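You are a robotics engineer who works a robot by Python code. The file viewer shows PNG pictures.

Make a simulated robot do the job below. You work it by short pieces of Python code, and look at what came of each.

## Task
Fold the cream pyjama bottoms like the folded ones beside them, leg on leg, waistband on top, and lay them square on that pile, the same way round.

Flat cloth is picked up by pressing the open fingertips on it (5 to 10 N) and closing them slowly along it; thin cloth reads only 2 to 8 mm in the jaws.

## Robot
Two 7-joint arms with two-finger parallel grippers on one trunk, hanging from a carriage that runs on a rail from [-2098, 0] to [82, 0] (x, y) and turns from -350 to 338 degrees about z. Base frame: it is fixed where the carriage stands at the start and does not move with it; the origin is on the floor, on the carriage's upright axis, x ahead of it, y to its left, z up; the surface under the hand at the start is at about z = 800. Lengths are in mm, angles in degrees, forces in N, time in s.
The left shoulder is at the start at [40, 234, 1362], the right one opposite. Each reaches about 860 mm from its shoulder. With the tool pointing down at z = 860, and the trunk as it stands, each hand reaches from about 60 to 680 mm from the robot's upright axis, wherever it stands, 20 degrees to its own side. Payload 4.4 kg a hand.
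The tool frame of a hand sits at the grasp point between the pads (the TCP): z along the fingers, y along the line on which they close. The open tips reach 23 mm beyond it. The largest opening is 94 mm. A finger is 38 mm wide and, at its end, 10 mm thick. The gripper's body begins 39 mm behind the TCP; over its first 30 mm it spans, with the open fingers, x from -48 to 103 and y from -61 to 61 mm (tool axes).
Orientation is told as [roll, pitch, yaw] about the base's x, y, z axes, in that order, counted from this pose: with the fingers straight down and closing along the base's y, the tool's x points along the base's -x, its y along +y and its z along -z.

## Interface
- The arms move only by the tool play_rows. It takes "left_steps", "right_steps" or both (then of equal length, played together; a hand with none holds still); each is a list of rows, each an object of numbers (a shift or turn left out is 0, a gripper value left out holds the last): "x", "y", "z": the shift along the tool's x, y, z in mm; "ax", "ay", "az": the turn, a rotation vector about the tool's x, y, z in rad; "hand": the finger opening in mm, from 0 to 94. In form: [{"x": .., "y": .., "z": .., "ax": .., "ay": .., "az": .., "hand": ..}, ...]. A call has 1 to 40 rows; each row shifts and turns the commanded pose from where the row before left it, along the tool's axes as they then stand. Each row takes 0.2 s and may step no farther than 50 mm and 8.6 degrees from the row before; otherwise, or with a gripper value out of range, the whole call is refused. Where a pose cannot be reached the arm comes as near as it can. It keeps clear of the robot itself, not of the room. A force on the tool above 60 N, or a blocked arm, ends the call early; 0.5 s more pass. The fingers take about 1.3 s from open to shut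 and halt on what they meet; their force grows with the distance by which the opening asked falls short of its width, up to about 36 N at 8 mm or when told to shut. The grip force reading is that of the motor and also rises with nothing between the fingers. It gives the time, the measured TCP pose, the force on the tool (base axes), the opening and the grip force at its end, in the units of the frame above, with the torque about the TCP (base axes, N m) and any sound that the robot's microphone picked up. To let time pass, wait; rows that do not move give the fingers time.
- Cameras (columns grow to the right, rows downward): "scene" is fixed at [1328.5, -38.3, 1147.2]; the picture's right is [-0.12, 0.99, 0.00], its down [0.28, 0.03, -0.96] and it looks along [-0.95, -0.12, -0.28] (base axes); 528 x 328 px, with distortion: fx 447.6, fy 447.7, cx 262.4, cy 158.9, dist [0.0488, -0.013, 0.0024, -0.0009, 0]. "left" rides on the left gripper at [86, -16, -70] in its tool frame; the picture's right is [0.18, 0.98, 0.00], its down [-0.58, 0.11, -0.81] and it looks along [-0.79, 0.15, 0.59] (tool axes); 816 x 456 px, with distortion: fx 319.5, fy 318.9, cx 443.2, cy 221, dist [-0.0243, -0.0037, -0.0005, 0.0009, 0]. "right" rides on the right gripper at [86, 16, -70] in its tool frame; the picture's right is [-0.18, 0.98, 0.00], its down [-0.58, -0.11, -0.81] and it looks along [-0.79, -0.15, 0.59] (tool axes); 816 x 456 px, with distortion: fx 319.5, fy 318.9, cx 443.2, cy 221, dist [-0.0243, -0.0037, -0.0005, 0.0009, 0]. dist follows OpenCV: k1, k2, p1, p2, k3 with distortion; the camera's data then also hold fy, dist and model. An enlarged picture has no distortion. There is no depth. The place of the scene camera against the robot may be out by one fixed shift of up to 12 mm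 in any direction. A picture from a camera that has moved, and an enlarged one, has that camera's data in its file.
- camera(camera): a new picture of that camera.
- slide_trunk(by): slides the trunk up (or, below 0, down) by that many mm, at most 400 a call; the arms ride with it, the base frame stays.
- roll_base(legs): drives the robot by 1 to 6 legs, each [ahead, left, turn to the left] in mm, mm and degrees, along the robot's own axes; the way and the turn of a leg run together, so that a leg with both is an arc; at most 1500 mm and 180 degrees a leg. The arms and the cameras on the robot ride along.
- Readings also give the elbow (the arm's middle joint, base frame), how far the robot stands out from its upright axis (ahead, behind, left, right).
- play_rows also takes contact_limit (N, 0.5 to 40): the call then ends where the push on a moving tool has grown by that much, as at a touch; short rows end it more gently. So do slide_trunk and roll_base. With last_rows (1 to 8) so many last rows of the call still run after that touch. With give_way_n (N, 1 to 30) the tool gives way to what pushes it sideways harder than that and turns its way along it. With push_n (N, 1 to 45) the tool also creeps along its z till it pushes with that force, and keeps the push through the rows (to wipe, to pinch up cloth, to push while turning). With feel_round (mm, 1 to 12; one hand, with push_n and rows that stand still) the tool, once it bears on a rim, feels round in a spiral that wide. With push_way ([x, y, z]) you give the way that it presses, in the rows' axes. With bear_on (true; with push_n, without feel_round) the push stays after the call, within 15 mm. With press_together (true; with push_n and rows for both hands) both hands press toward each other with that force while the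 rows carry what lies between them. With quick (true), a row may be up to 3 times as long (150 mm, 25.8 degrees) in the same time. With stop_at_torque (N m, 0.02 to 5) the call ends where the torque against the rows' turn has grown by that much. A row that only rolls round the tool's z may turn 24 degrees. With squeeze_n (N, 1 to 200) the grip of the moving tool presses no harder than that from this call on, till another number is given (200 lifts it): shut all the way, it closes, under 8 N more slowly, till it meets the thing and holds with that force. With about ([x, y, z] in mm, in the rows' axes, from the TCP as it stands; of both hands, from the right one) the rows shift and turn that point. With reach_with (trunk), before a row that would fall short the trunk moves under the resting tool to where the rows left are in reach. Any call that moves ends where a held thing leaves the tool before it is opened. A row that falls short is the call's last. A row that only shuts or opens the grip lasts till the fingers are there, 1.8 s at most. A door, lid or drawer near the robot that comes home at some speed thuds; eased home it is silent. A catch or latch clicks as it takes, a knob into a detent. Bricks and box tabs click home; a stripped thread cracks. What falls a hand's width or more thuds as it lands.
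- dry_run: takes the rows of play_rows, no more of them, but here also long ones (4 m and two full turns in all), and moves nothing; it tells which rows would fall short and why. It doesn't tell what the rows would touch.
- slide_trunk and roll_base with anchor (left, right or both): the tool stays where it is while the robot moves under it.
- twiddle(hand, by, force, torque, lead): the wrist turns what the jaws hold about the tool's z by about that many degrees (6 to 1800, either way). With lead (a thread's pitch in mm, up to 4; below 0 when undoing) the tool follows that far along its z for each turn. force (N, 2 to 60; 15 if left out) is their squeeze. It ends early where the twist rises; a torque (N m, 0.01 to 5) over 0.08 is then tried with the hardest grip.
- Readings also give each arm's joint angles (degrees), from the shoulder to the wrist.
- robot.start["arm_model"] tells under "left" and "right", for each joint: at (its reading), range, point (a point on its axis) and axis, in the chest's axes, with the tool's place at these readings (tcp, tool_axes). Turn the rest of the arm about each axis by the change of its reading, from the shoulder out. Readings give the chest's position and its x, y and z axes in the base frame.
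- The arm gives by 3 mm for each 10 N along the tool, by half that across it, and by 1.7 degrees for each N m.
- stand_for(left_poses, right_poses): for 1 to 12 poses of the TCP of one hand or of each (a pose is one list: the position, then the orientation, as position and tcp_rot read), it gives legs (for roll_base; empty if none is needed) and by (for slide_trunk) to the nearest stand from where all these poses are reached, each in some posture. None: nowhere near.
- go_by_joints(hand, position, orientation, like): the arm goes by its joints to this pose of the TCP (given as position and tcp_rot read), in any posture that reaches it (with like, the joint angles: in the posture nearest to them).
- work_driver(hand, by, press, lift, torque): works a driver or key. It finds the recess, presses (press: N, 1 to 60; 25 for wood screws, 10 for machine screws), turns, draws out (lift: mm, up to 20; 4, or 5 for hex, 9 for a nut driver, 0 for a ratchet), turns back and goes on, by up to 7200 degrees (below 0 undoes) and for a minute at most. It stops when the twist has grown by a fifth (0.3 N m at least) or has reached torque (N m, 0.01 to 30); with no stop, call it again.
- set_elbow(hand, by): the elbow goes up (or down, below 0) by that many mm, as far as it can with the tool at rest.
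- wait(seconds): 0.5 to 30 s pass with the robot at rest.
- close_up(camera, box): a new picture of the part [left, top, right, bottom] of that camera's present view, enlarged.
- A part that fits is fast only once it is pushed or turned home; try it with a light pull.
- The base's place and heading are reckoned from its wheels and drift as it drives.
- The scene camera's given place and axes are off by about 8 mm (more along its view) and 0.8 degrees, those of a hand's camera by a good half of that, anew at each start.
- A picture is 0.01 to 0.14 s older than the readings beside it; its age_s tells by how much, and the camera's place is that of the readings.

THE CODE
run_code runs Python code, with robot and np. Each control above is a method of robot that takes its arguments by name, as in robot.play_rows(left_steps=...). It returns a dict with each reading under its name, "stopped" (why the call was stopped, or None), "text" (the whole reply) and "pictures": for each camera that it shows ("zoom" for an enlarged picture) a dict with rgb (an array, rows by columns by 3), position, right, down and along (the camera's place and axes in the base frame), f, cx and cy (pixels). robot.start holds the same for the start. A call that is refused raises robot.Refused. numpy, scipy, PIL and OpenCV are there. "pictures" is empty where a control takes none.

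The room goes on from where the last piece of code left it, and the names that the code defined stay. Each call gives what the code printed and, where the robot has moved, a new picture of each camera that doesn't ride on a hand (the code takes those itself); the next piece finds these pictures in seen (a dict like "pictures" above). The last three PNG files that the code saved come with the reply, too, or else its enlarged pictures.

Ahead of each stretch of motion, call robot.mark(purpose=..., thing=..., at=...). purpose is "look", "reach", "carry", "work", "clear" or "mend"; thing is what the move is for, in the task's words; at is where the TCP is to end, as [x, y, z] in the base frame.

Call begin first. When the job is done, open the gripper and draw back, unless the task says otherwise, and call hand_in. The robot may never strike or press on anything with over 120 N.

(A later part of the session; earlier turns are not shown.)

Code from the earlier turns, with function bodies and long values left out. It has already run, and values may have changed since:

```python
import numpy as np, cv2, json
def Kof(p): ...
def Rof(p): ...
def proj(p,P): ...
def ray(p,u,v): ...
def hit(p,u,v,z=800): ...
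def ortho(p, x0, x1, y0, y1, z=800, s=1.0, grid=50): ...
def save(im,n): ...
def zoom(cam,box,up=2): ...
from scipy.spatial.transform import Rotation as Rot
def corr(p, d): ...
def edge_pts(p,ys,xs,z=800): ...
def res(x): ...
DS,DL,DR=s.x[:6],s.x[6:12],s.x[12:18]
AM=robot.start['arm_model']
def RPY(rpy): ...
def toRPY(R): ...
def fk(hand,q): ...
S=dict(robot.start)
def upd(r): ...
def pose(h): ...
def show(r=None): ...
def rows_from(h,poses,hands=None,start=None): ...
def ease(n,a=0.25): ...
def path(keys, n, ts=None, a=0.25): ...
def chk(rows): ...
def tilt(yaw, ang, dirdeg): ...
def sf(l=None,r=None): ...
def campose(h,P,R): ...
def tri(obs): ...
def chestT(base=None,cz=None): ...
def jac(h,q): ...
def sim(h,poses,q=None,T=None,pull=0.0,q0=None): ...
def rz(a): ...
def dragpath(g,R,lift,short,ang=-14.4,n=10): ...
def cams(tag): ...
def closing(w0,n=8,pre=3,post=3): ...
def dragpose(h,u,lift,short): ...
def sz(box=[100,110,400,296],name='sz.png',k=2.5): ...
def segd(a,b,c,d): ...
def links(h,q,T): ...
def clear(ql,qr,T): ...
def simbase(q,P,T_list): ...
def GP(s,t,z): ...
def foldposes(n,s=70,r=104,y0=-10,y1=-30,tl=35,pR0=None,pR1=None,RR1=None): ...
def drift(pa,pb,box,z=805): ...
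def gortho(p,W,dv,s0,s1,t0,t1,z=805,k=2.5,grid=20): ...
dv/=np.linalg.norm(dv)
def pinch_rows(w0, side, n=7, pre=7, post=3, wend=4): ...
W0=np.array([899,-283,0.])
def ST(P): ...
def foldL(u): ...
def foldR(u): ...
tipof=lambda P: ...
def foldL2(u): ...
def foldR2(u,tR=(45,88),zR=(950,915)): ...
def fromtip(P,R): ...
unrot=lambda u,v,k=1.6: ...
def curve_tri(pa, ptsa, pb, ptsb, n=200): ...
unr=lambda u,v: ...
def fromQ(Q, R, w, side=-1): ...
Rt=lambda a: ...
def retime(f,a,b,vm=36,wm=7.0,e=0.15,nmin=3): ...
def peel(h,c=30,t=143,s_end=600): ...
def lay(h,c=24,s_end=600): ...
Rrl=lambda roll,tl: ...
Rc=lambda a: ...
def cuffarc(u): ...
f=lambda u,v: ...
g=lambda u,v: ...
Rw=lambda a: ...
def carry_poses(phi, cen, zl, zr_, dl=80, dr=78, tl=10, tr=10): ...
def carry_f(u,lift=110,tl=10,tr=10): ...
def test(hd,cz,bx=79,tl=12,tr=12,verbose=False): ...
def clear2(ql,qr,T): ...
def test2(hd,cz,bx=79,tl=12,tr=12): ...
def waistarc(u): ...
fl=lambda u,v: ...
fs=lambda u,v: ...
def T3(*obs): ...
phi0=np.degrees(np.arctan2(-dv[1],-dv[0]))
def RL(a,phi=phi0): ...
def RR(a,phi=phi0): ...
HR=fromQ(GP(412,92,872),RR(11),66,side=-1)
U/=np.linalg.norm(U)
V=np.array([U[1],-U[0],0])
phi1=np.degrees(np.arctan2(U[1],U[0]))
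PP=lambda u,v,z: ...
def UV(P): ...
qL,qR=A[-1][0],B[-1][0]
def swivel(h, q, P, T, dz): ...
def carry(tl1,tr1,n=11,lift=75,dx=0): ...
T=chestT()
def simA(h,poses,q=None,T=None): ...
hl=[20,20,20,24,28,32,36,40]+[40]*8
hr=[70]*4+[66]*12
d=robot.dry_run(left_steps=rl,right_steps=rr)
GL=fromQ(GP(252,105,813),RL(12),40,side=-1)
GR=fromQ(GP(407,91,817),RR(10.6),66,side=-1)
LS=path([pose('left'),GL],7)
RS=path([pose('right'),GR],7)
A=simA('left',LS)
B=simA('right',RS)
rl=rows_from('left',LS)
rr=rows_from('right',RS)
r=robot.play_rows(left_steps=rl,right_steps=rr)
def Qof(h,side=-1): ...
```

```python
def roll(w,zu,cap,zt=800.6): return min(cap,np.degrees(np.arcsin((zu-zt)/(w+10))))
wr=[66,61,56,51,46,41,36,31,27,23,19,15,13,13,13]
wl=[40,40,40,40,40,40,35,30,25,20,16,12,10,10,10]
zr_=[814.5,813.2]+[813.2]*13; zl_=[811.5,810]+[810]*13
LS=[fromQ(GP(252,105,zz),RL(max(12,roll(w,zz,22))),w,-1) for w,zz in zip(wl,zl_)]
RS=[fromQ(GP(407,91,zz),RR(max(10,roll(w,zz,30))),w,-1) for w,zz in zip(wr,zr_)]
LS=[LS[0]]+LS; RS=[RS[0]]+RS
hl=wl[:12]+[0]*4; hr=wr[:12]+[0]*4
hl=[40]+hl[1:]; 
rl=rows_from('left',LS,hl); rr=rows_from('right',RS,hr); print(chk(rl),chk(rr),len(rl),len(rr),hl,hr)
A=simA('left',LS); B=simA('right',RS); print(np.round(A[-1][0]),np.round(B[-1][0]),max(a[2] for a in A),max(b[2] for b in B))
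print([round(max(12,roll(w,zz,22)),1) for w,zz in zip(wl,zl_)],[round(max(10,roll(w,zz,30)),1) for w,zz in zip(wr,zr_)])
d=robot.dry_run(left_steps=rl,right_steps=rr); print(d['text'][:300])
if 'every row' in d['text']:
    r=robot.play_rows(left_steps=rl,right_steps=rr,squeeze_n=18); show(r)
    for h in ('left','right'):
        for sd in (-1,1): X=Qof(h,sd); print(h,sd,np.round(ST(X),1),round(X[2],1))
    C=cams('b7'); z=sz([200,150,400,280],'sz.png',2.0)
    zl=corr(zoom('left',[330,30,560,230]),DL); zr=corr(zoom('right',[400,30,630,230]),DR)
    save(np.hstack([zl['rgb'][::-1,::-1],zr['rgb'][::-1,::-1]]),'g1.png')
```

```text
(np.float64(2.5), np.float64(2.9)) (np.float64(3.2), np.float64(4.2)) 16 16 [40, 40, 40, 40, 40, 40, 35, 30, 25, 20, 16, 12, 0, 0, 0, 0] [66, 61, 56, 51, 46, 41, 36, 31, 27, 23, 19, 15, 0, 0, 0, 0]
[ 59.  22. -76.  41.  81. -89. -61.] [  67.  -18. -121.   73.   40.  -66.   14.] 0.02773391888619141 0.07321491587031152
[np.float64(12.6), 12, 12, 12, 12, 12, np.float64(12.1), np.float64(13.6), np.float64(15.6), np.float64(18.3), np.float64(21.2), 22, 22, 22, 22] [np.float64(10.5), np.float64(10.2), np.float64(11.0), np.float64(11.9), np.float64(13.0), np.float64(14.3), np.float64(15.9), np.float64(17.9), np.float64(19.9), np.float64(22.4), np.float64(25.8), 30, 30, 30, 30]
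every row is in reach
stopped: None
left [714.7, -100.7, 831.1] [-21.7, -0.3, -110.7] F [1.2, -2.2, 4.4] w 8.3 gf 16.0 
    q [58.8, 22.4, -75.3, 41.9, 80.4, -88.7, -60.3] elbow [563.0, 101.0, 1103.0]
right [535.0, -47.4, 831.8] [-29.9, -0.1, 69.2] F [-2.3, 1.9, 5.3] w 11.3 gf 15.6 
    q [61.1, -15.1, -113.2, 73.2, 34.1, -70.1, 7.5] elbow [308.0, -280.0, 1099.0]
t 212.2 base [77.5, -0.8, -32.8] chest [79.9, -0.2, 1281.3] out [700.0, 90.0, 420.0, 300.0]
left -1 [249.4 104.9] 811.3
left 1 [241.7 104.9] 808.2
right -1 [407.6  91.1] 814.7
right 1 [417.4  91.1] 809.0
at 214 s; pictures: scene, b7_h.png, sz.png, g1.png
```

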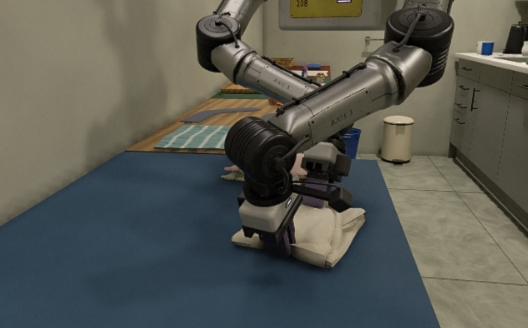

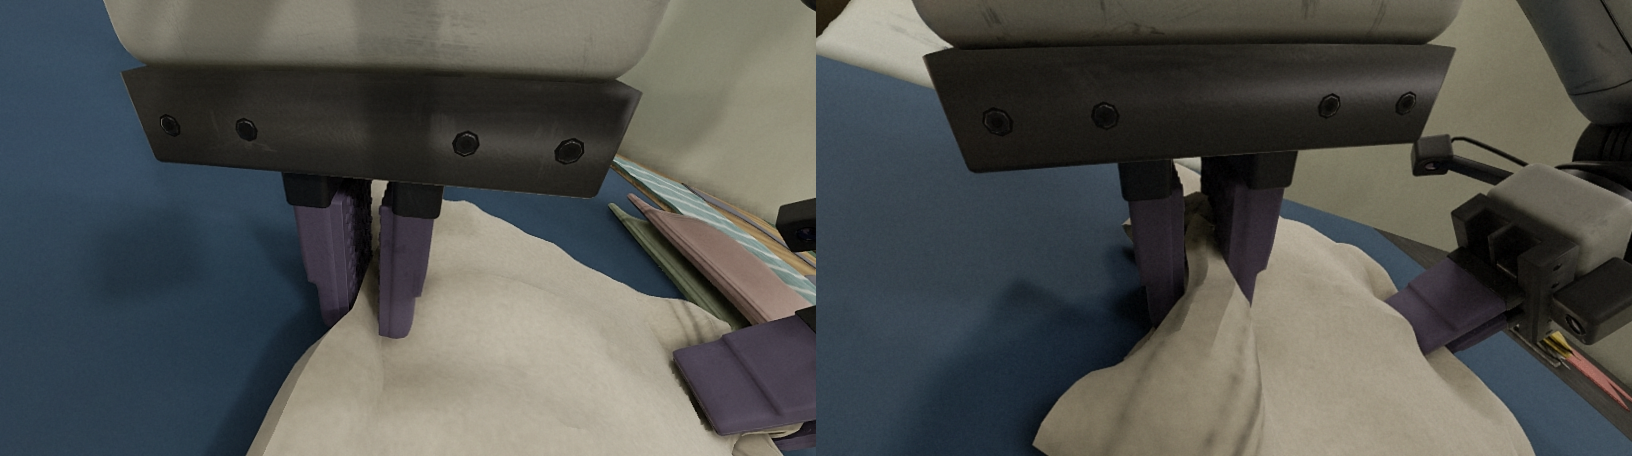

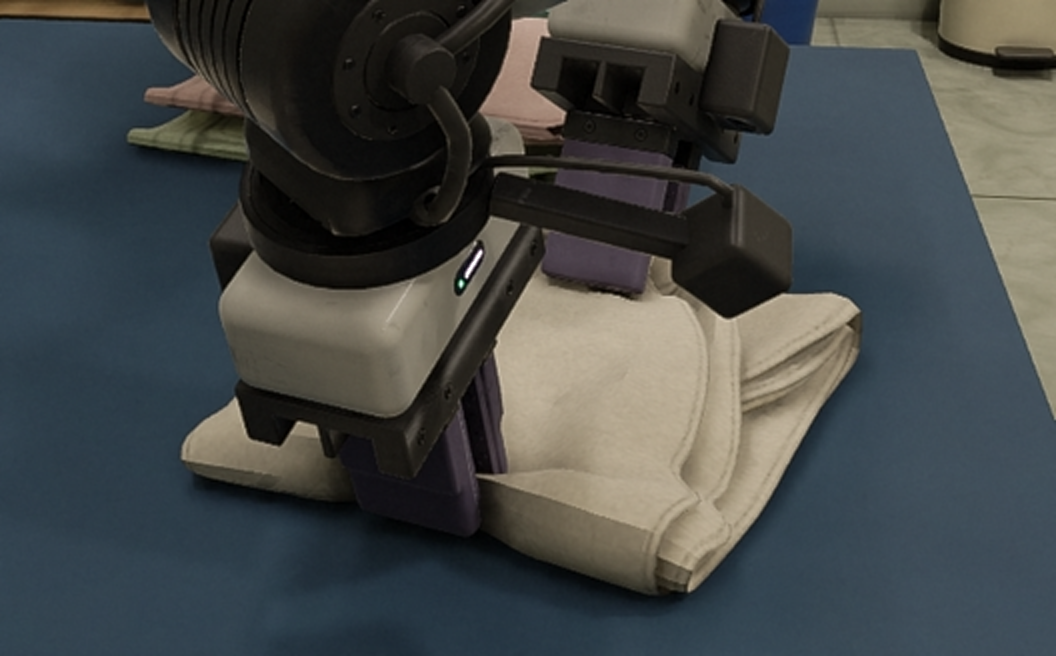

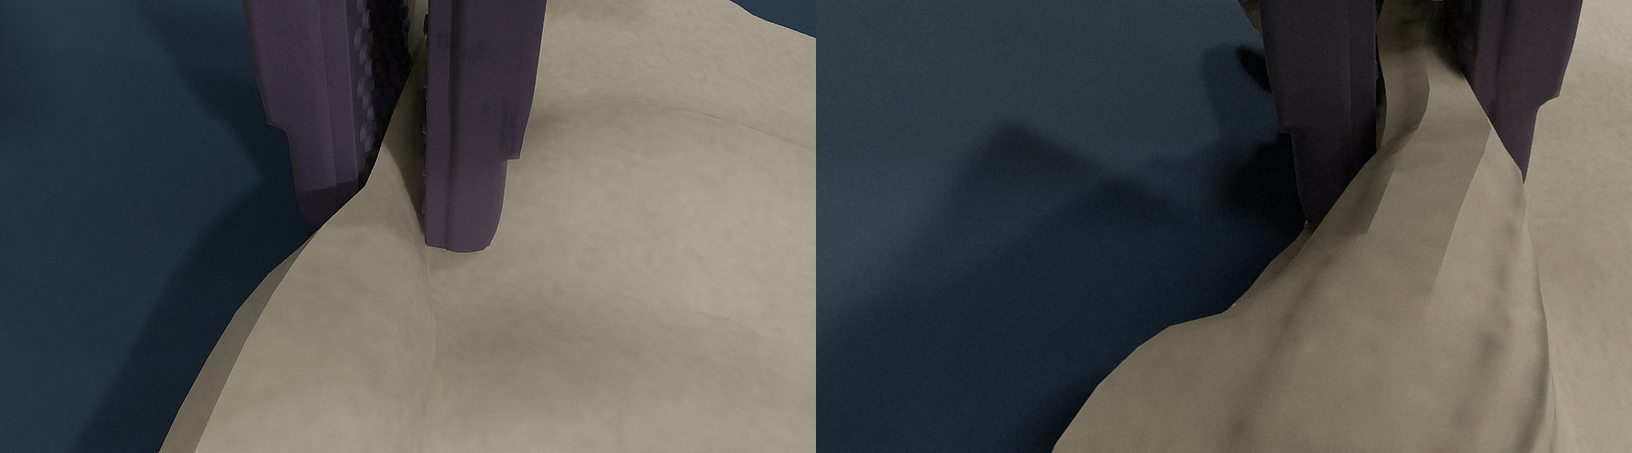

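```python
wL,wR=S['left_grip_width'],S['right_grip_width']
QL0,QR0=Qof('left'),Qof('right')
L1=fromQ(QL0+dv*2.5+[0,0,55],RL(22),wL,-1); R1=fromQ(QR0-dv*2.5+[0,0,53],RR(29),wR,-1)
LS=path([pose('left'),L1],7); RS=path([pose('right'),R1],7)
rl=rows_from('left',LS); rr=rows_from('right',RS); print(chk(rl),chk(rr))
robot.mark(purpose='carry',thing='folded cream pyjama bottoms onto the pile',at=[float(x) for x in fromQ(PP(17.5,322,846),RL(20,phi1),wL,-1)[0]])
r=robot.play_rows(left_steps=rl,right_steps=rr); show(r)
C=cams('b8'); z=sz([200,130,400,260],'sz.png',2.4)
```

```text
(np.float64(9.6), np.float64(0.1)) (np.float64(9.3), np.float64(0.2))
stopped: None
left [711.2, -99.8, 884.2] [-21.9, 0.1, -110.7] F [-0.7, -0.8, -1.1] w 6.4 gf 24.8 
    q [62.0, 28.0, -76.5, 54.1, 83.2, -93.1, -53.2] elbow [580.0, 131.0, 1126.0]
right [537.8, -49.0, 883.0] [-28.8, 0.4, 69.2] F [-1.8, -0.4, -2.2] w 9.2 gf 16.6 
    q [65.6, -13.8, -108.9, 79.5, 38.4, -75.5, 5.8] elbow [318.0, -295.0, 1125.0]
t 215.7 base [77.5, -0.8, -32.8] chest [79.5, -0.1, 1281.2] out [700.0, 90.0, 460.0, 300.0]
at 216 s; pictures: scene, b8_h.png, sz.png
```

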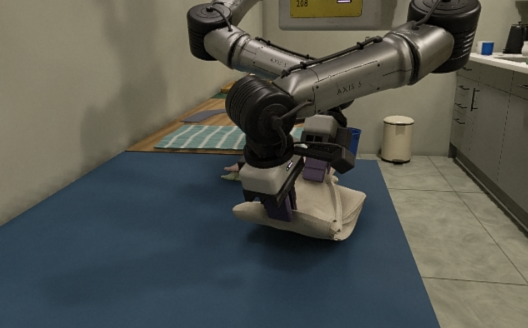

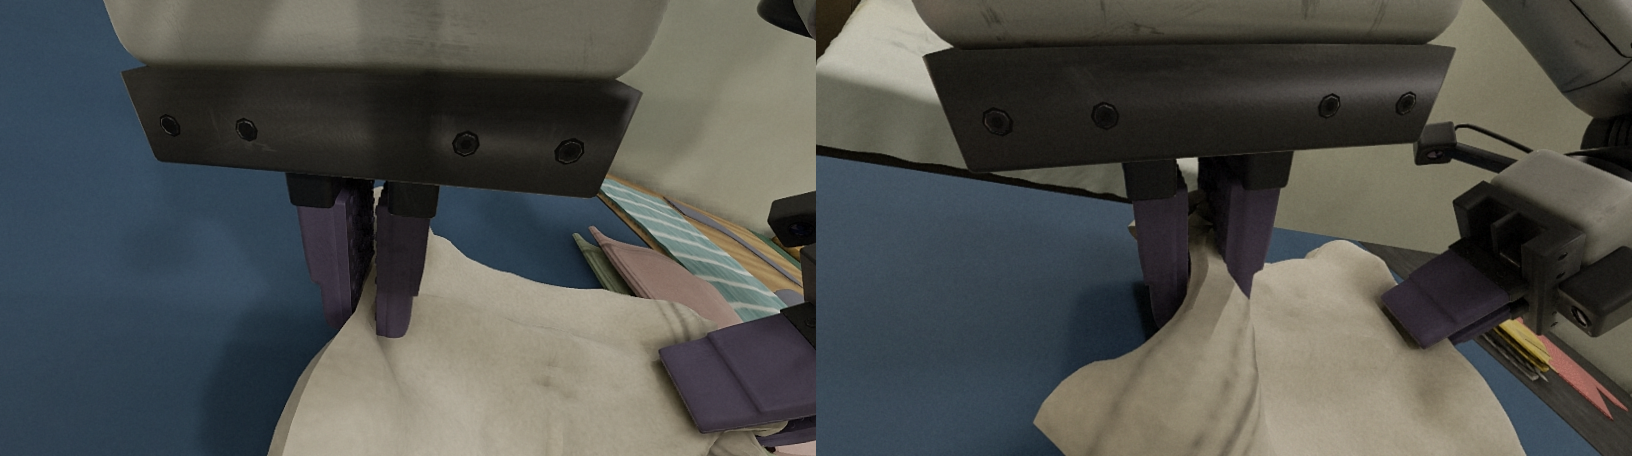

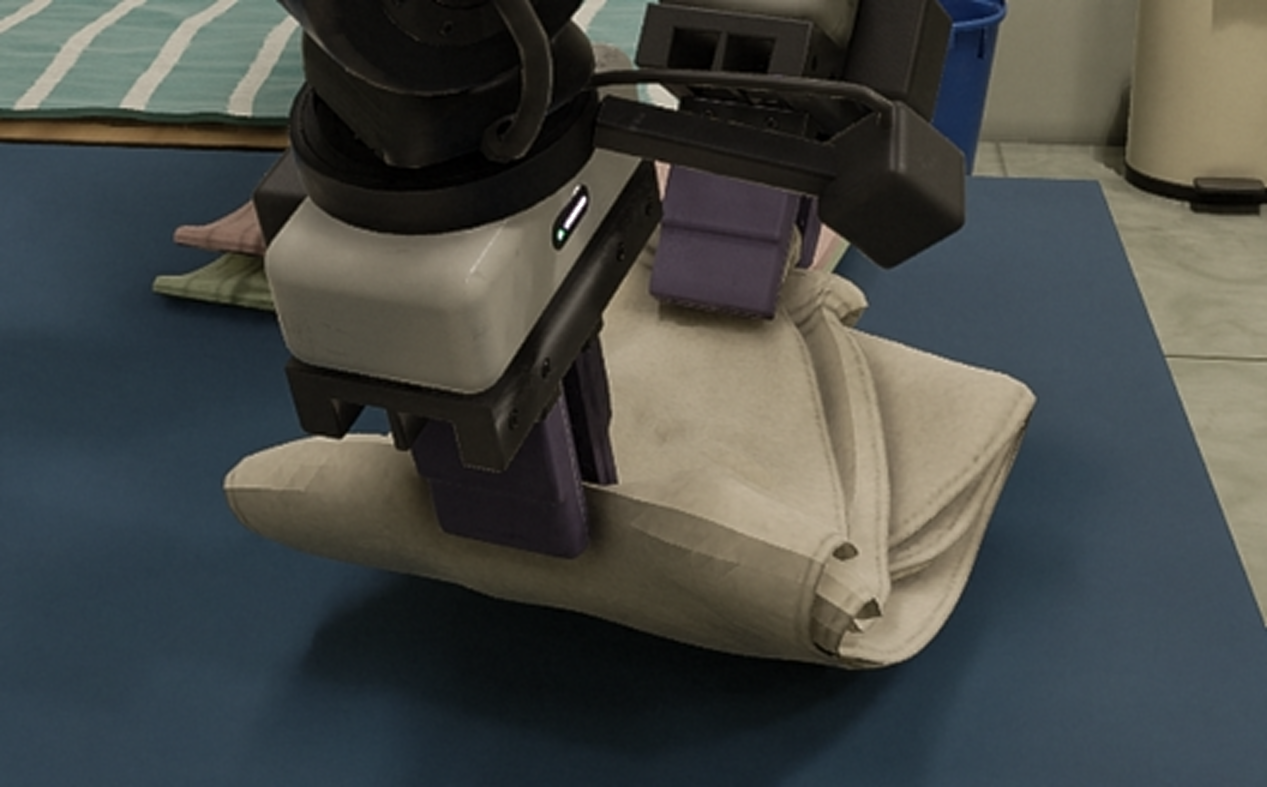

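```python
wL,wR=S['left_grip_width'],S['right_grip_width']
QL,QR=Qof('left'),Qof('right'); print(ST(QL),ST(QR),QL[2],QR[2])
c0=(QL+QR)/2; half=(QL-QR)/2; half[2]=0
sc,tc=ST(c0); 
def place(du=0,dvv=0,zz=846): return PP(270-sc+du,430-tc+dvv,zz)
c1=place(0,22,912)
def cf(u):
    ph=phi0+(phi1-phi0)*u; Rz=rz(ph-phi0)
    k=u**1.25
    c=c0+(c1-c0)*k; c[2]=c0[2]+(925-c0[2])*np.sin(min(1,u/0.35)*np.pi/2)-13*max(0,(u-0.75)/0.25)**2
    return fromQ(c+Rz@half,RL(22-2*u,ph),wL,-1), fromQ(c-Rz@half,RR(29-12*u,ph),wR,-1)
us=ease(20,0.28); LS=[cf(u)[0] for u in us]; RS=[cf(u)[1] for u in us]
A=simA('left',LS); B=simA('right',RS); T=chestT()
for a,b in list(zip(A,B))[1::2]: print('  ',np.round(a[0]),np.round(a[1]),round(a[2]),np.round(b[0]),np.round(b[1]),round(b[2]),clear2(a[0],b[0],T)[1:,1:].ravel(),clear(a[0],b[0],T)[1])
rl=rows_from('left',LS); rr=rows_from('right',RS); print(chk(rl),chk(rr))
d=robot.dry_run(left_steps=rl,right_steps=rr); print(d['text'][:600])
```

```text
[252.15 104.63] [405.63  90.42] 864.0533577496974 865.0614504203118
   [ 62.  31. -75.  58.  84. -93. -48.] [ 583.  147. 1128.] 0 [  67.  -11. -109.   84.   39.  -74.    3.] [ 317. -313. 1133.] 0 [220 220 291 181] 385
   [ 61.  36. -73.  68.  86. -93. -35.] [ 586.  182. 1132.] 0 [  71.   -6. -109.   93.   41.  -72.   -2.] [ 313. -349. 1152.] 0 [257 250 289 180] 384
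   [ 58.  43. -70.  82.  88. -90. -17.] [ 583.  229. 1135.] 0 [  76.    1. -109.  103.   45.  -68.  -12.] [ 301. -394. 1178.] 0 [295 275 286 180] 378
   [ 55.  49. -69.  95.  88. -85.   1.] [ 573.  270. 1134.] 0 [  79.    6. -112.  109.   48.  -61.  -23.] [ 284. -430. 1198.] 0 [305 279 282 179] 374
   [ 50.  53. -68. 107.  85. -78.  20.] [ 561.  304. 1133.] 0 [  82.   11. -115.  114.   51.  -54.  -36.] [ 268. -457. 1218.] 0 [300 277 279 179] 375
   [ 46.  57. -68. 119.  78. -73.  41.] [ 548.  330. 1130.] 0 [  86.   15. -119.  117.   56.  -48.  -50.] [ 255. -476. 1241.] 0 [295 275 275 178] 378
   [ 41.  58. -69. 130.  66. -70.  64.] [ 536.  343. 1121.] 0 [  90.   17. -124.  120.   62.  -42.  -65.] [ 246. -488. 1265.] 0 [289 272 271 177] 381
   [ 35.  56. -70. 139.  51. -73.  87.] [ 521.  340. 1094.] 0 [  94.   17. -129.  121.   67.  -38.  -79.] [ 243. -491. 1285.] 0 [284 269 267 177] 383
   [ 32.  51. -73. 143.  42. -78. 102.] [ 511.  326. 1067.] 1 [  95.   17. -132.  122.   70.  -36.  -89.] [ 244. -490. 1294.] 0 [279 265 263 176] 344
   [ 50.  50. -96. 143.  42. -71. 118.] [ 556.  285. 1109.] 3 [  96.   17. -134.  123.   70.  -35.  -93.] [ 245. -489. 1297.] 0 [271 258 259 174] 333
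(np.float64(29.8), np.float64(6.4)) (np.float64(21.5), np.float64(6.4))
left hand would fall short: row 19, 20 (row 19: joint 4 at its end (1 is at the shoulder); short by 12.0 mm and 2.0 degrees; the last pose is in reach with the trunk moved by 50.0 mm; with reach_with the robot looks for a place from which the rows are in reach)
at 216 s; pictures: scene
```

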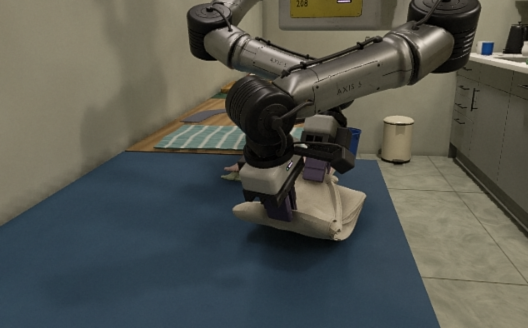

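```python
c1=place(0,20,903)
def cf(u):
    ph=phi0+(phi1-phi0)*u; Rz=rz(ph-phi0)
    k=u**1.2
    c=c0+(c1-c0)*k; c[2]=c0[2]+(918-c0[2])*np.sin(min(1,u/0.35)*np.pi/2)-15*max(0,(u-0.65)/0.35)**2
    return fromQ(c+Rz@half,RL(22-14*u,ph),wL,-1), fromQ(c-Rz@half,RR(29-15*u,ph),wR,-1)
us=ease(20,0.28); LS=[cf(u)[0] for u in us]; RS=[cf(u)[1] for u in us]
cE=place(0,0,846); Rz=rz(phi1-phi0)
LE=path([LS[-1],fromQ(cE+Rz@half,RL(8,phi1),wL,-1)],5); RE=path([RS[-1],fromQ(cE-Rz@half,RR(14,phi1),wR,-1)],5)
A=simA('left',LS+LE); B=simA('right',RS+RE); T=chestT()
for a,b in list(zip(A,B))[9::2]+[(A[-1],B[-1])]: print('  ',np.round(a[0]),np.round(a[1]),round(a[2]),np.round(b[0]),np.round(b[1]),round(b[2]),clear2(a[0],b[0],T)[1:,1:].ravel(),clear(a[0],b[0],T)[1])
rl=rows_from('left',LS); rr=rows_from('right',RS); print(chk(rl),chk(rr))
d=robot.dry_run(left_steps=rows_from('left',LS+LE),right_steps=rows_from('right',RS+RE)); print(d['text'][:600])
```

```text
[ 51.  53. -70. 110.  78. -80.  25.] [ 562.  299. 1131.] 0 [  82.   11. -116.  114.   52.  -55.  -36.] [ 269. -455. 1216.] 0 [277 260 266 176] 375
   [ 47.  55. -71. 121.  70. -78.  47.] [ 552.  315. 1125.] 0 [  86.   14. -120.  117.   57.  -49.  -50.] [ 258. -473. 1238.] 0 [266 253 257 175] 377
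   [ 43.  54. -72. 131.  60. -80.  70.] [ 543.  317. 1108.] 0 [  90.   16. -124.  119.   62.  -44.  -64.] [ 251. -483. 1261.] 0 [255 244 248 173] 380
   [ 38.  49. -74. 138.  50. -87.  92.] [ 529.  302. 1077.] 0 [  93.   16. -129.  121.   66.  -41.  -78.] [ 248. -486. 1278.] 0 [244 236 239 172] 369
   [ 34.  44. -76. 141.  42. -93. 106.] [ 513.  283. 1046.] 0 [  94.   16. -132.  122.   68.  -39.  -87.] [ 250. -485. 1286.] 0 [236 229 233 171] 329
   [ 32.  41. -77. 142.  38. -97. 112.] [ 502.  272. 1029.] 0 [  95.   15. -134.  122.   68.  -38.  -91.] [ 251. -484. 1289.] 0 [232 226 229 170] 311
   [ 30.  41. -79. 140.  35. -94. 112.] [ 494.  277. 1022.] 0 [  91.   15. -135.  121.   64.  -39.  -89.] [ 251. -484. 1268.] 0 [232 226 229 170] 316
   [ 27.  41. -81. 137.  31. -91. 111.] [ 483.  281. 1014.] 0 [  87.   15. -136.  120.   59.  -39.  -87.] [ 249. -483. 1241.] 0 [232 226 229 170] 325
   [ 27.  41. -82. 136.  29. -90. 111.] [ 480.  282. 1011.] 0 [  86.   15. -136.  119.   58.  -39.  -87.] [ 248. -483. 1234.] 0 [232 226 229 170] 328
(np.float64(29.3), np.float64(6.4)) (np.float64(21.3), np.float64(6.4))
every row is in reach
at 216 s; pictures: scene
```

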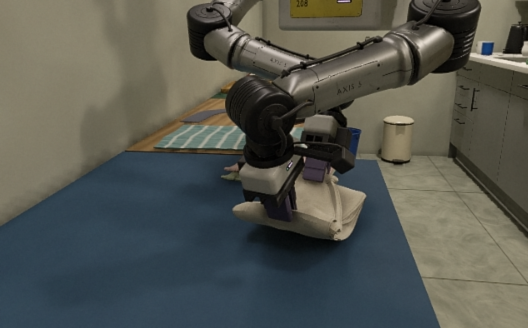

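```python
r=robot.play_rows(left_steps=rl,right_steps=rr); show(r)
for h in ('left','right'): X=Qof(h); print(h,np.round(UV(X),1),round(X[2],1))
C=cams('b9'); z=sz([205,100,365,200],'sz.png',2.6)
```

```text
stopped: None
left [345.3, -31.9, 925.7] [-7.8, 0.3, -9.7] F [1.6, -1.6, 1.3] w 6.2 gf 24.3 
    q [32.2, 41.7, -76.8, 142.2, 39.2, -96.4, 112.0] elbow [504.0, 273.0, 1031.0]
right [329.9, -203.0, 923.1] [-14.0, 0.1, 170.6] F [-0.6, 1.4, -1.3] w 8.4 gf 17.0 
    q [90.6, 18.6, -129.2, 122.4, 68.1, -43.5, -93.9] elbow [236.0, -497.0, 1265.0]
t 220.4 base [77.5, -0.8, -32.8] chest [79.4, -0.0, 1281.2] out [470.0, 90.0, 530.0, 400.0]
left [ 19.3 345.7] 903.3
right [-136.1  358.9] 901.8
at 221 s; pictures: scene, b9_h.png, sz.png
```

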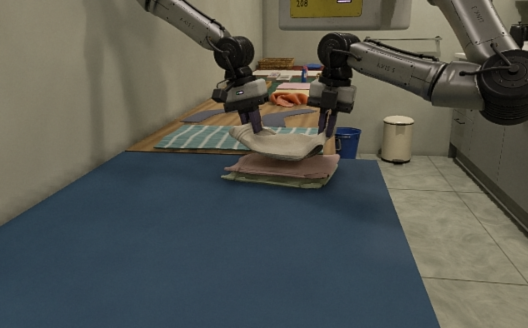

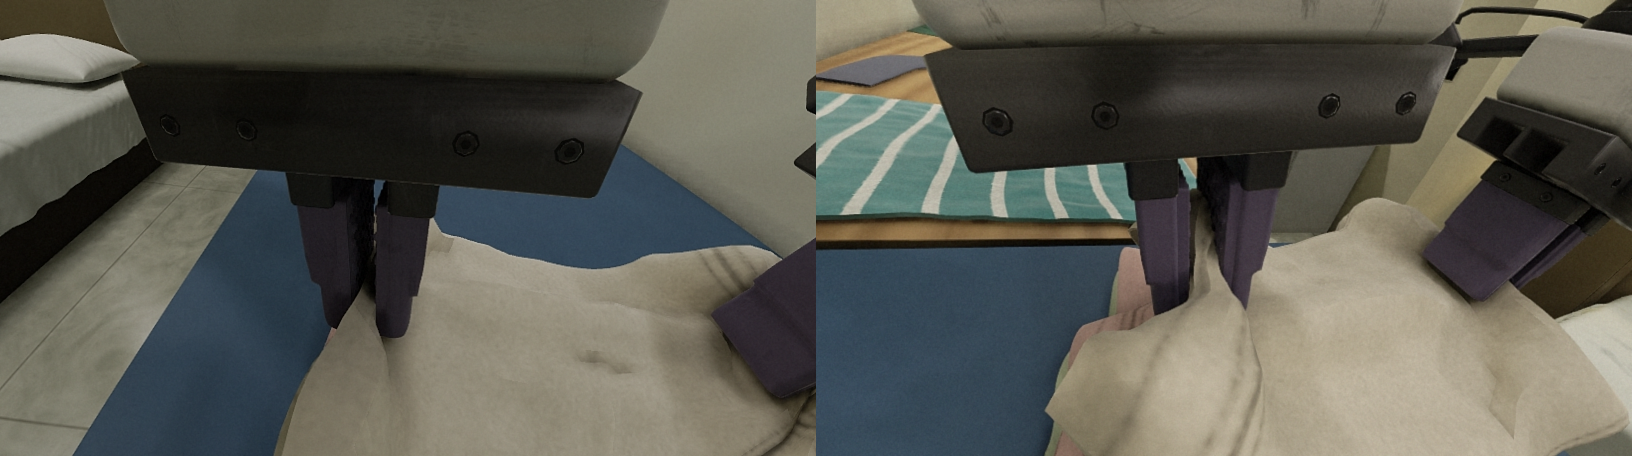

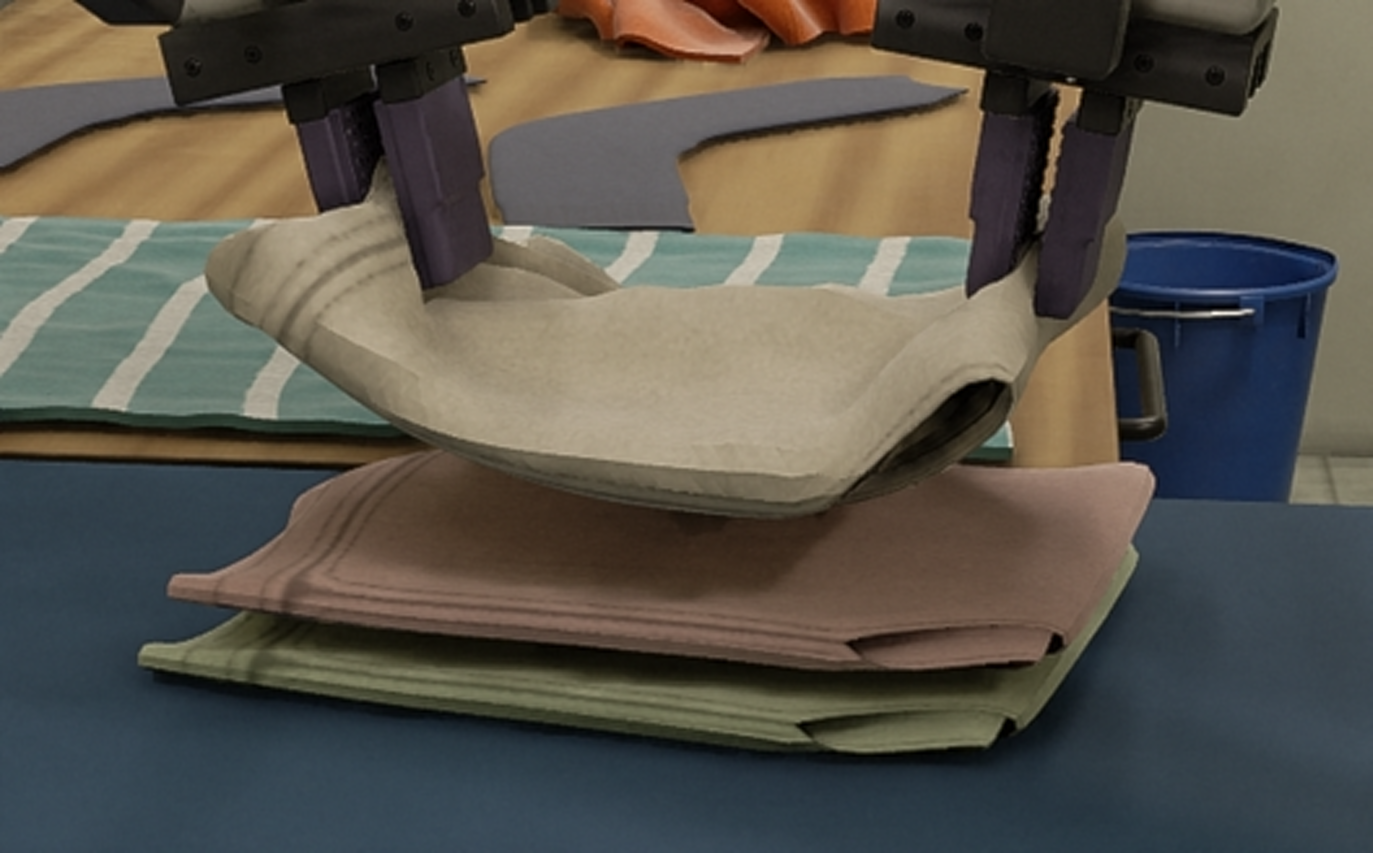

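```python
pink=np.array([(241,0,827),(400,-25,829),(377,-258,829),(290,-242,829),(210,-191,832)],float)
print(np.round(proj(z,pink)*2.6))
def uvortho(p,zz,u0=-230,u1=80,v0=200,v1=460,k=2.6):
    uu=np.arange(u0,u1,1/k); vv=np.arange(v0,v1,1/k); Aa,Bb=np.meshgrid(uu,vv)
    X=Aa[...,None]*U+Bb[...,None]*V; X[...,2]=zz
    uv=proj(p,X).astype(np.float32); im=np.ascontiguousarray(cv2.remap(p['rgb'],uv[...,0],uv[...,1],cv2.INTER_CUBIC)); ov=im.copy()
    for a in np.arange(np.ceil(u0/20)*20,u1,20): c=int((a-u0)*k); cv2.line(ov,(c,0),(c,im.shape[0]),(255,255,0),1); cv2.putText(im,str(int(a)),(c+2,12),0,0.38,(255,60,60),1)
    for b in np.arange(np.ceil(v0/20)*20,v1,20): c=int((b-v0)*k); cv2.line(ov,(0,c),(im.shape[1],c),(255,255,0),1); cv2.putText(im,str(int(b)),(2,c-2),0,0.38,(255,60,60),1)
    im=cv2.addWeighted(im,0.8,ov,0.2,0)
    for P in pink: a,b=UV(P); cv2.circle(im,(int((a-u0)*k),int((b-v0)*k)),4,(255,0,0),1)
    return im
save(np.hstack([uvortho(C['right'],830),uvortho(C['left'],828)]),'g3.png')
wL,wR=S['left_grip_width'],S['right_grip_width']; T=chestT()
PRf=fromQ(PP(-138.5,339,846),RR(12,phi1),wR,-1)
rel=[fromQ(PP(u_,339,zz),RR(a,phi1),w,-1) for u_,zz,a,w in [(-138.5,848,6,35),(-138.5,850,2,60),(-165,850,2,60),(-185,852,2,60),(-185,900,2,60),(-160,960,0,60)]]
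for dz in (0,15,30):
    q0=np.array(S['right_joint angles'])
    if dz: q0=swivel('right',q0,pose('right'),T,dz)
    B=simA('right',path([pose('right'),PRf],4)+rel,q=q0)
    print(dz,[int(b[1][1]) for b in B],np.round(B[3][0]),np.round(B[-3][0]),max(b[2] for b in B))
```

```text
[[1144.  471.]
 [1061.  635.]
 [ 176.  574.]
 [ 295.  485.]
 [ 508.  407.]]
0 [-495, -493, -491, -489, -482, -480, -496, -508, -514, -497] [  83.   17. -132.  119.   58.  -45.  -89.] [  89.   21. -137.  121.   60.  -49.  -92.] 0.00153961259160767
15 [-487, -485, -484, -482, -474, -471, -488, -499, -504, -486] [  86.   15. -135.  119.   58.  -42.  -87.] [  91.   19. -140.  121.   60.  -46.  -90.] 0.001640407044936647
30 [-478, -477, -475, -474, -466, -462, -478, -489, -493, -473] [  88.   13. -137.  119.   58.  -39.  -84.] [  93.   16. -143.  121.   59.  -43.  -87.] 0.0020385814753873474
at 221 s; pictures: g3.png
```

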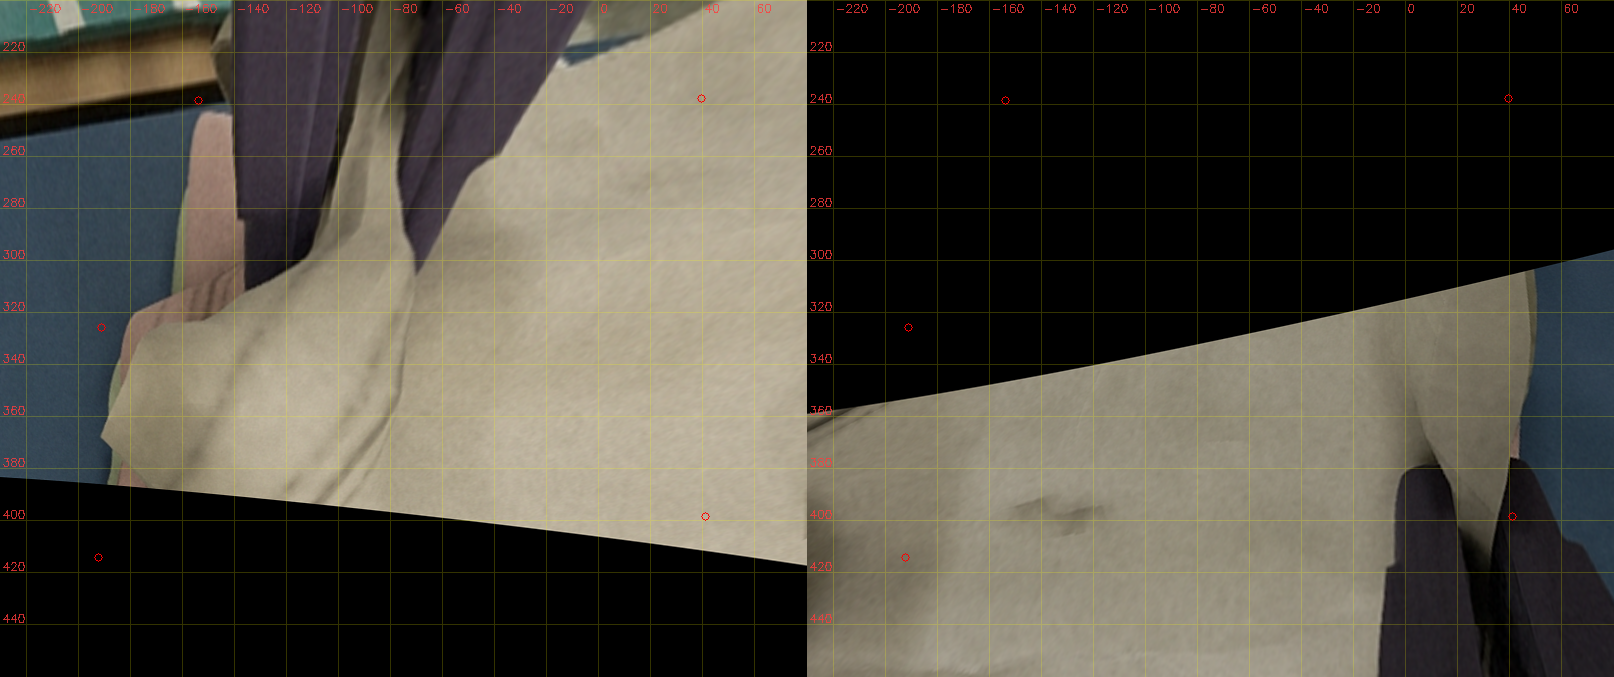

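```python
def both(dv_,zl,zr,sp,al,ar):
    return fromQ(PP(21.5+sp,325+dv_,zl),RL(al,phi1),wL,-1), fromQ(PP(-135-sp,339+dv_,zr),RR(ar,phi1),wR,-1)
K=[both(10,889,893,-0.5,8,14),both(4,872,879,0.5,8,14),both(0,856,865,1.2,9,14),both(-1,845,856,1.5,10,14)]
ts_=[0,1.8,3.5,5.2,6.5]
LS=path([pose('left')]+[k[0] for k in K],10,ts=ts_); RS=path([pose('right')]+[k[1] for k in K],10,ts=ts_)
rl=rows_from('left',LS); rr=rows_from('right',RS); print(chk(rl),chk(rr))
B=simA('right',RS); print([int(b[1][1]) for b in B])
d=robot.dry_run(left_steps=rl,right_steps=rr); print(d['text'][:300])
if 'every row' in d['text']:
    r=robot.play_rows(left_steps=rl,right_steps=rr); show(r)
    for h in ('left','right'): X=Qof(h); print(h,np.round(UV(X),1),round(X[2],1))
    C=cams('c0'); z=sz([205,110,365,200],'sz.png',2.6)
```

```text
(np.float64(8.6), np.float64(0.5)) (np.float64(7.5), np.float64(0.1))
[-496, -496, -497, -497, -497, -497, -496, -496, -495, -495]
every row is in reach
stopped: None
left [324.9, -24.6, 869.1] [-10.2, -0.2, -9.4] F [1.4, -0.8, 5.0] w 6.3 gf 24.4 
    q [25.5, 42.5, -81.5, 136.9, 27.6, -87.3, 110.3] elbow [477.0, 295.0, 1016.0]
right [309.5, -199.9, 877.7] [-14.2, 0.1, 170.4] F [0.7, 1.1, 0.8] w 8.5 gf 16.9 
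    q [81.6, 20.7, -128.7, 120.6, 59.1, -46.0, -92.6] elbow [220.0, -502.0, 1211.0]
t 225.3 base [77.5, -0.8, -32.8] chest [79.7, -0.1, 1282.5] out [470.0, 90.0, 540.0, 420.0]
left [ 22.2 324.6] 847.0
right [-136.3  338.3] 856.4
at 226 s; pictures: scene, c0_h.png, sz.png
```

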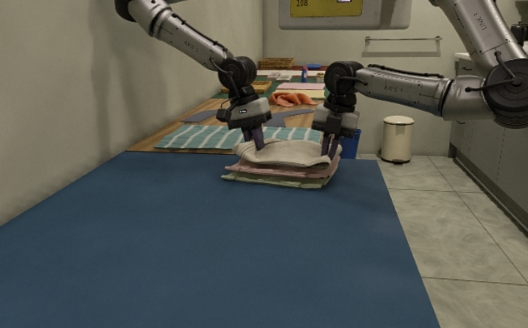

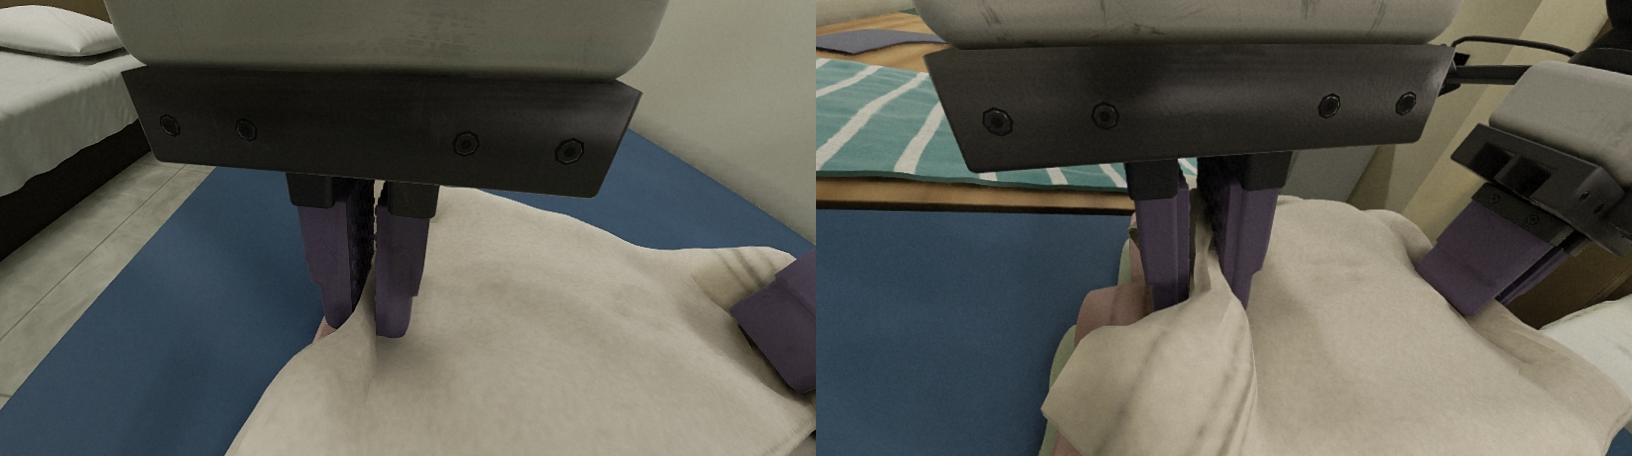

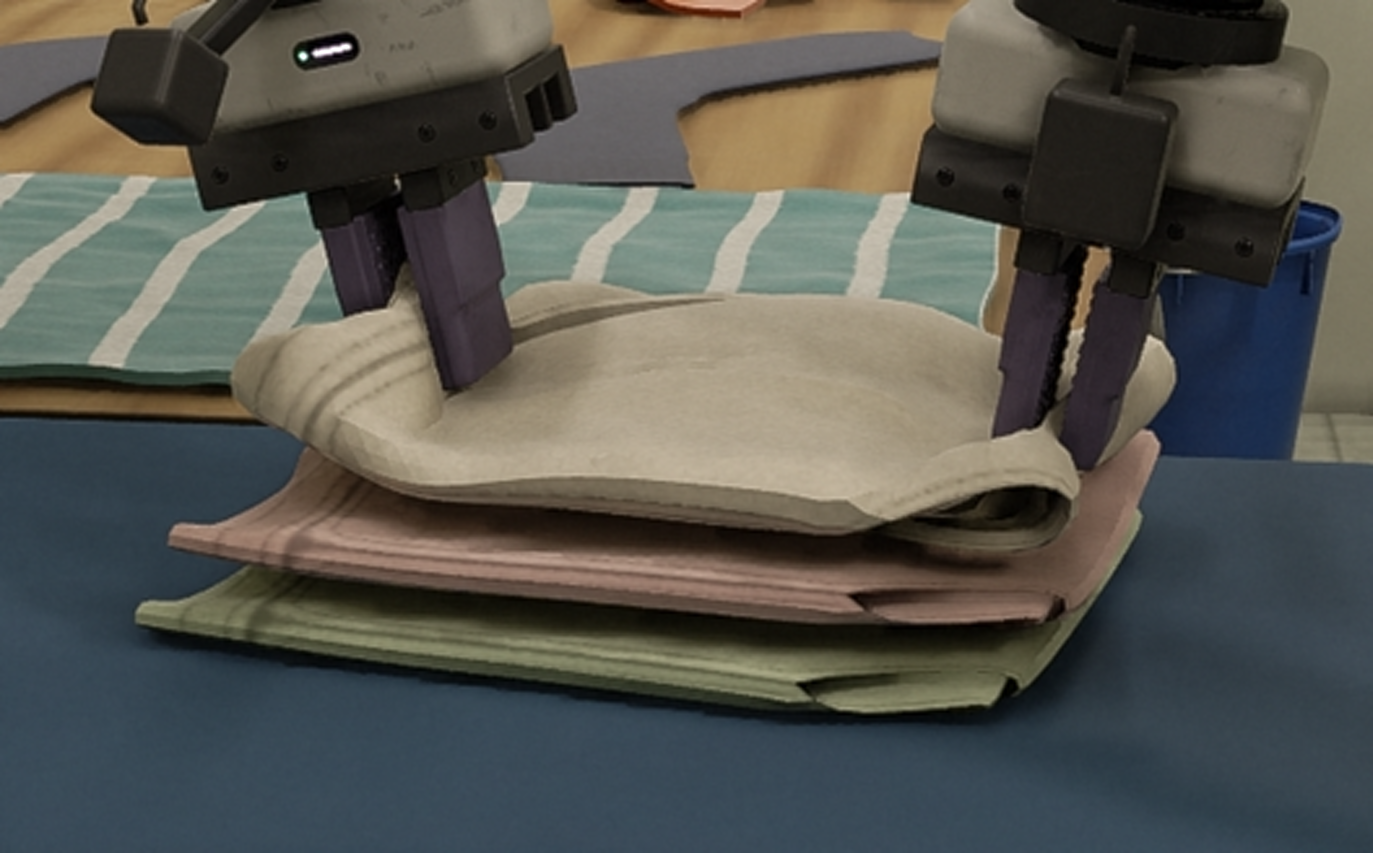

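```python
fs=lambda u,v:(u/2.6,v/2.6)
for nm,u,v,zs_ in [('cream seam mid',600,497,(843,848,853)),('cream crotch',850,515,(843,848,853)),('cream fold inner',1078,500,(843,848,853)),('cream fold outer',1176,375,(845,850,855)),('pink crotch',858,597,(825,829)),('pink fold inner',1062,600,(825,829)),('pink fold outer',1157,440,(827,)),('pink waist',170,530,(829,832))]:
    print(nm,[np.round(UV(hit(z,*fs(u,v),zz))).tolist() for zz in zs_])
save(np.hstack([uvortho(C['right'],850),uvortho(C['left'],850)]),'g3.png')
pl=C['left']; pr=C['right']
hl_=lambda u,v:(815-u,455-v); hr_=lambda u,v:(815-(u-816),455-v)
def T4(*obs):
    X,e=tri(list(obs)); print(np.round(UV(X)),round(X[2]),e)
T4((z,fs(1172,350)),(pr,hr_(1400,212)))
T4((z,fs(232,378)),(pr,hr_(1042,408)))
T4((z,fs(850,500)),(pl,hl_(485,190)))
T4((z,fs(340,432)),(pl,hl_(700,250)))
```

```text
cream seam mid [[-80.0, 396.0], [-76.0, 412.0], [-71.0, 427.0]]
cream crotch [[-15.0, 393.0], [-11.0, 409.0], [-8.0, 424.0]]
cream fold inner [[39.0, 364.0], [42.0, 380.0], [44.0, 396.0]]
cream fold outer [[48.0, 242.0], [50.0, 261.0], [53.0, 279.0]]
pink crotch [[-10.0, 404.0], [-7.0, 416.0]]
pink fold inner [[40.0, 392.0], [42.0, 404.0]]
pink fold outer [[44.0, 249.0]]
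pink waist [[-194.0, 413.0], [-190.0, 422.0]]
[ 48. 252.] 858 [3.5, 3.5]
[-185.  387.] 865 [0.4, 0.4]
[-17. 409.] 856 [6.7, 6.7]
[-148.  405.] 858 [0.5, 0.5]
at 226 s; pictures: g3.png
```

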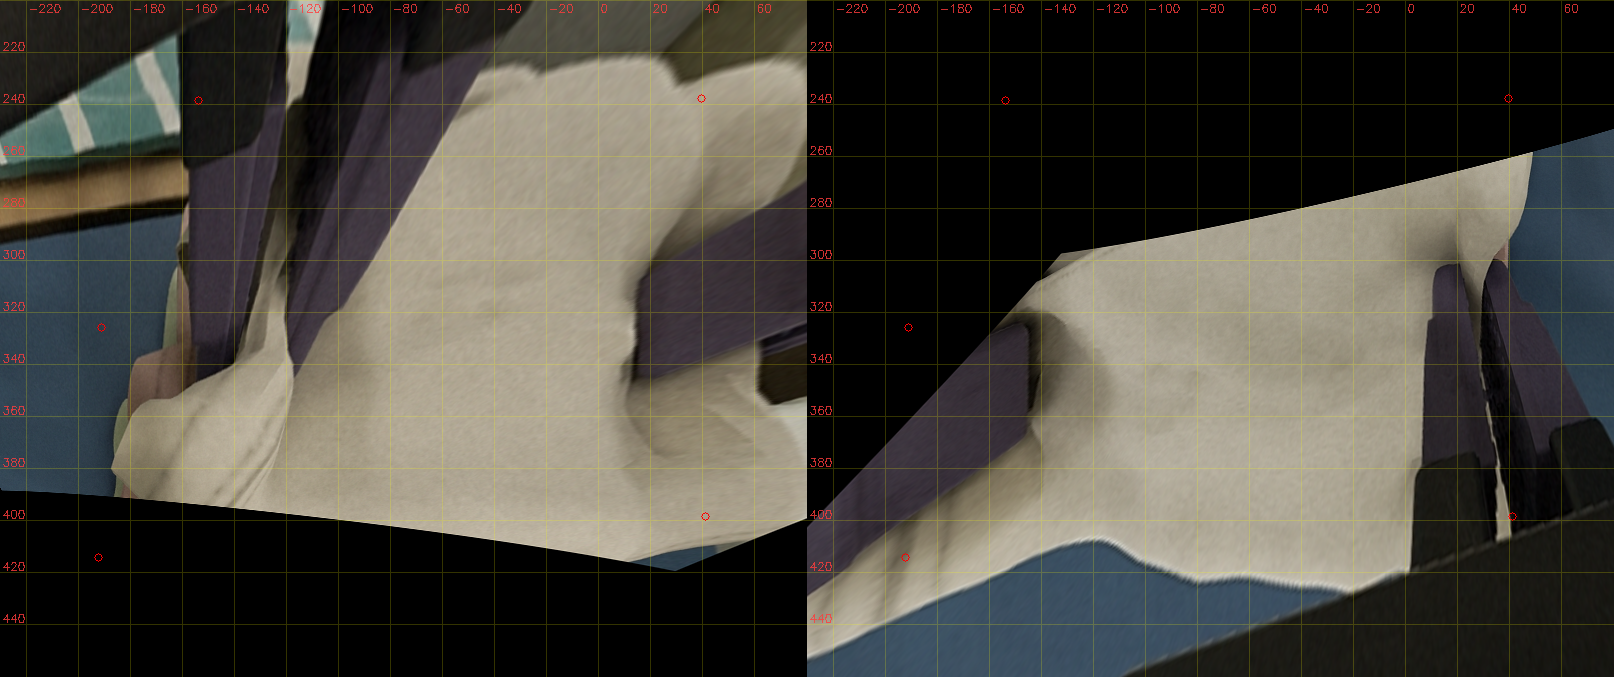

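```python
QL,QR=Qof('left'),Qof('right')
robot.mark(purpose='clear',thing='folded cream pyjama bottoms on the pile',at=[float(x) for x in fromQ(QR,RR(0,phi1),64,-1)[0]])
r=robot.set_elbow(hand='right',by=35); show(r)
wl=[6.3,12,18,24,30,34,34,34,34]; al=[10,9,7,5,4,3,3,3,3]; dzl=[1,2,3,3,3,3,3,3,3]
wr=[8.5,15,23,31,39,47,55,62,64]; ar=[13,11,9,7,5,3,1,0,0]
LS=[fromQ(QL+[0,0,d_],RL(a,phi1),w,-1) for w,a,d_ in zip(wl,al,dzl)]; RS=[fromQ(QR+[0,0,0.5],RR(a,phi1),w,-1) for w,a in zip(wr,ar)]
rl=rows_from('left',LS,wl[1:]+[34]); rr=rows_from('right',RS,wr[1:]+[64]); print(chk(rl),chk(rr))
B=simA('right',RS); A=simA('left',LS); print([int(b[1][1]) for b in B],clear2(A[-1][0],B[-1][0],chestT())[1:,1:].ravel())
d=robot.dry_run(left_steps=rl,right_steps=rr); print(d['text'][:300])
if 'every row' in d['text']:
    r=robot.play_rows(left_steps=rl,right_steps=rr); show(r)
    for h in ('left','right'): X=Qof(h); print(h,np.round(UV(X),1),round(X[2],1))
    C=cams('c1'); z=sz([205,110,365,200],'sz.png',2.6)
```

```text
stopped: None
left [324.6, -23.7, 868.7] [-10.1, -0.2, -9.4] F [0.8, -1.9, 4.1] w 6.3 gf 23.9 
    q [25.5, 42.6, -81.4, 137.2, 27.7, -87.5, 110.4] elbow [478.0, 295.0, 1016.0]
right [309.0, -199.7, 877.6] [-14.2, 0.1, 170.4] F [-0.2, 1.8, -0.6] w 8.5 gf 17.3 
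    q [87.8, 15.4, -136.1, 120.8, 58.0, -38.6, -85.7] elbow [248.0, -484.0, 1244.0]
t 226.9 base [77.5, -0.8, -32.8] chest [79.5, -0.1, 1281.2] out [480.0, 90.0, 540.0, 390.0]
(np.float64(2.6), np.float64(2.0)) (np.float64(3.3), np.float64(2.0))
[-480, -477, -473, -470, -467, -463, -459, -459, -459] [218 218 218 209]
every row is in reach
stopped: None
left [326.6, -13.8, 871.4] [-3.1, 0.0, -9.6] F [0.7, -0.5, 0.7] w 34.2 gf 0.1 
    q [27.0, 41.0, -81.8, 136.9, 31.4, -95.1, 111.2] elbow [481.0, 283.0, 1014.0]
right [306.5, -221.4, 879.7] [0.0, 0.0, 170.2] F [-0.7, 0.8, -0.1] w 65.1 gf 0.0 
    q [82.8, 17.4, -128.7, 121.0, 59.8, -60.3, -89.2] elbow [237.0, -489.0, 1217.0]
t 229.5 base [77.5, -0.8, -32.8] chest [79.4, -0.1, 1281.7] out [480.0, 90.0, 530.0, 400.0]
left [ 22.  324.4] 849.4
right [-135.2  339. ] 856.7
at 230 s; pictures: scene, c1_h.png, sz.png
```

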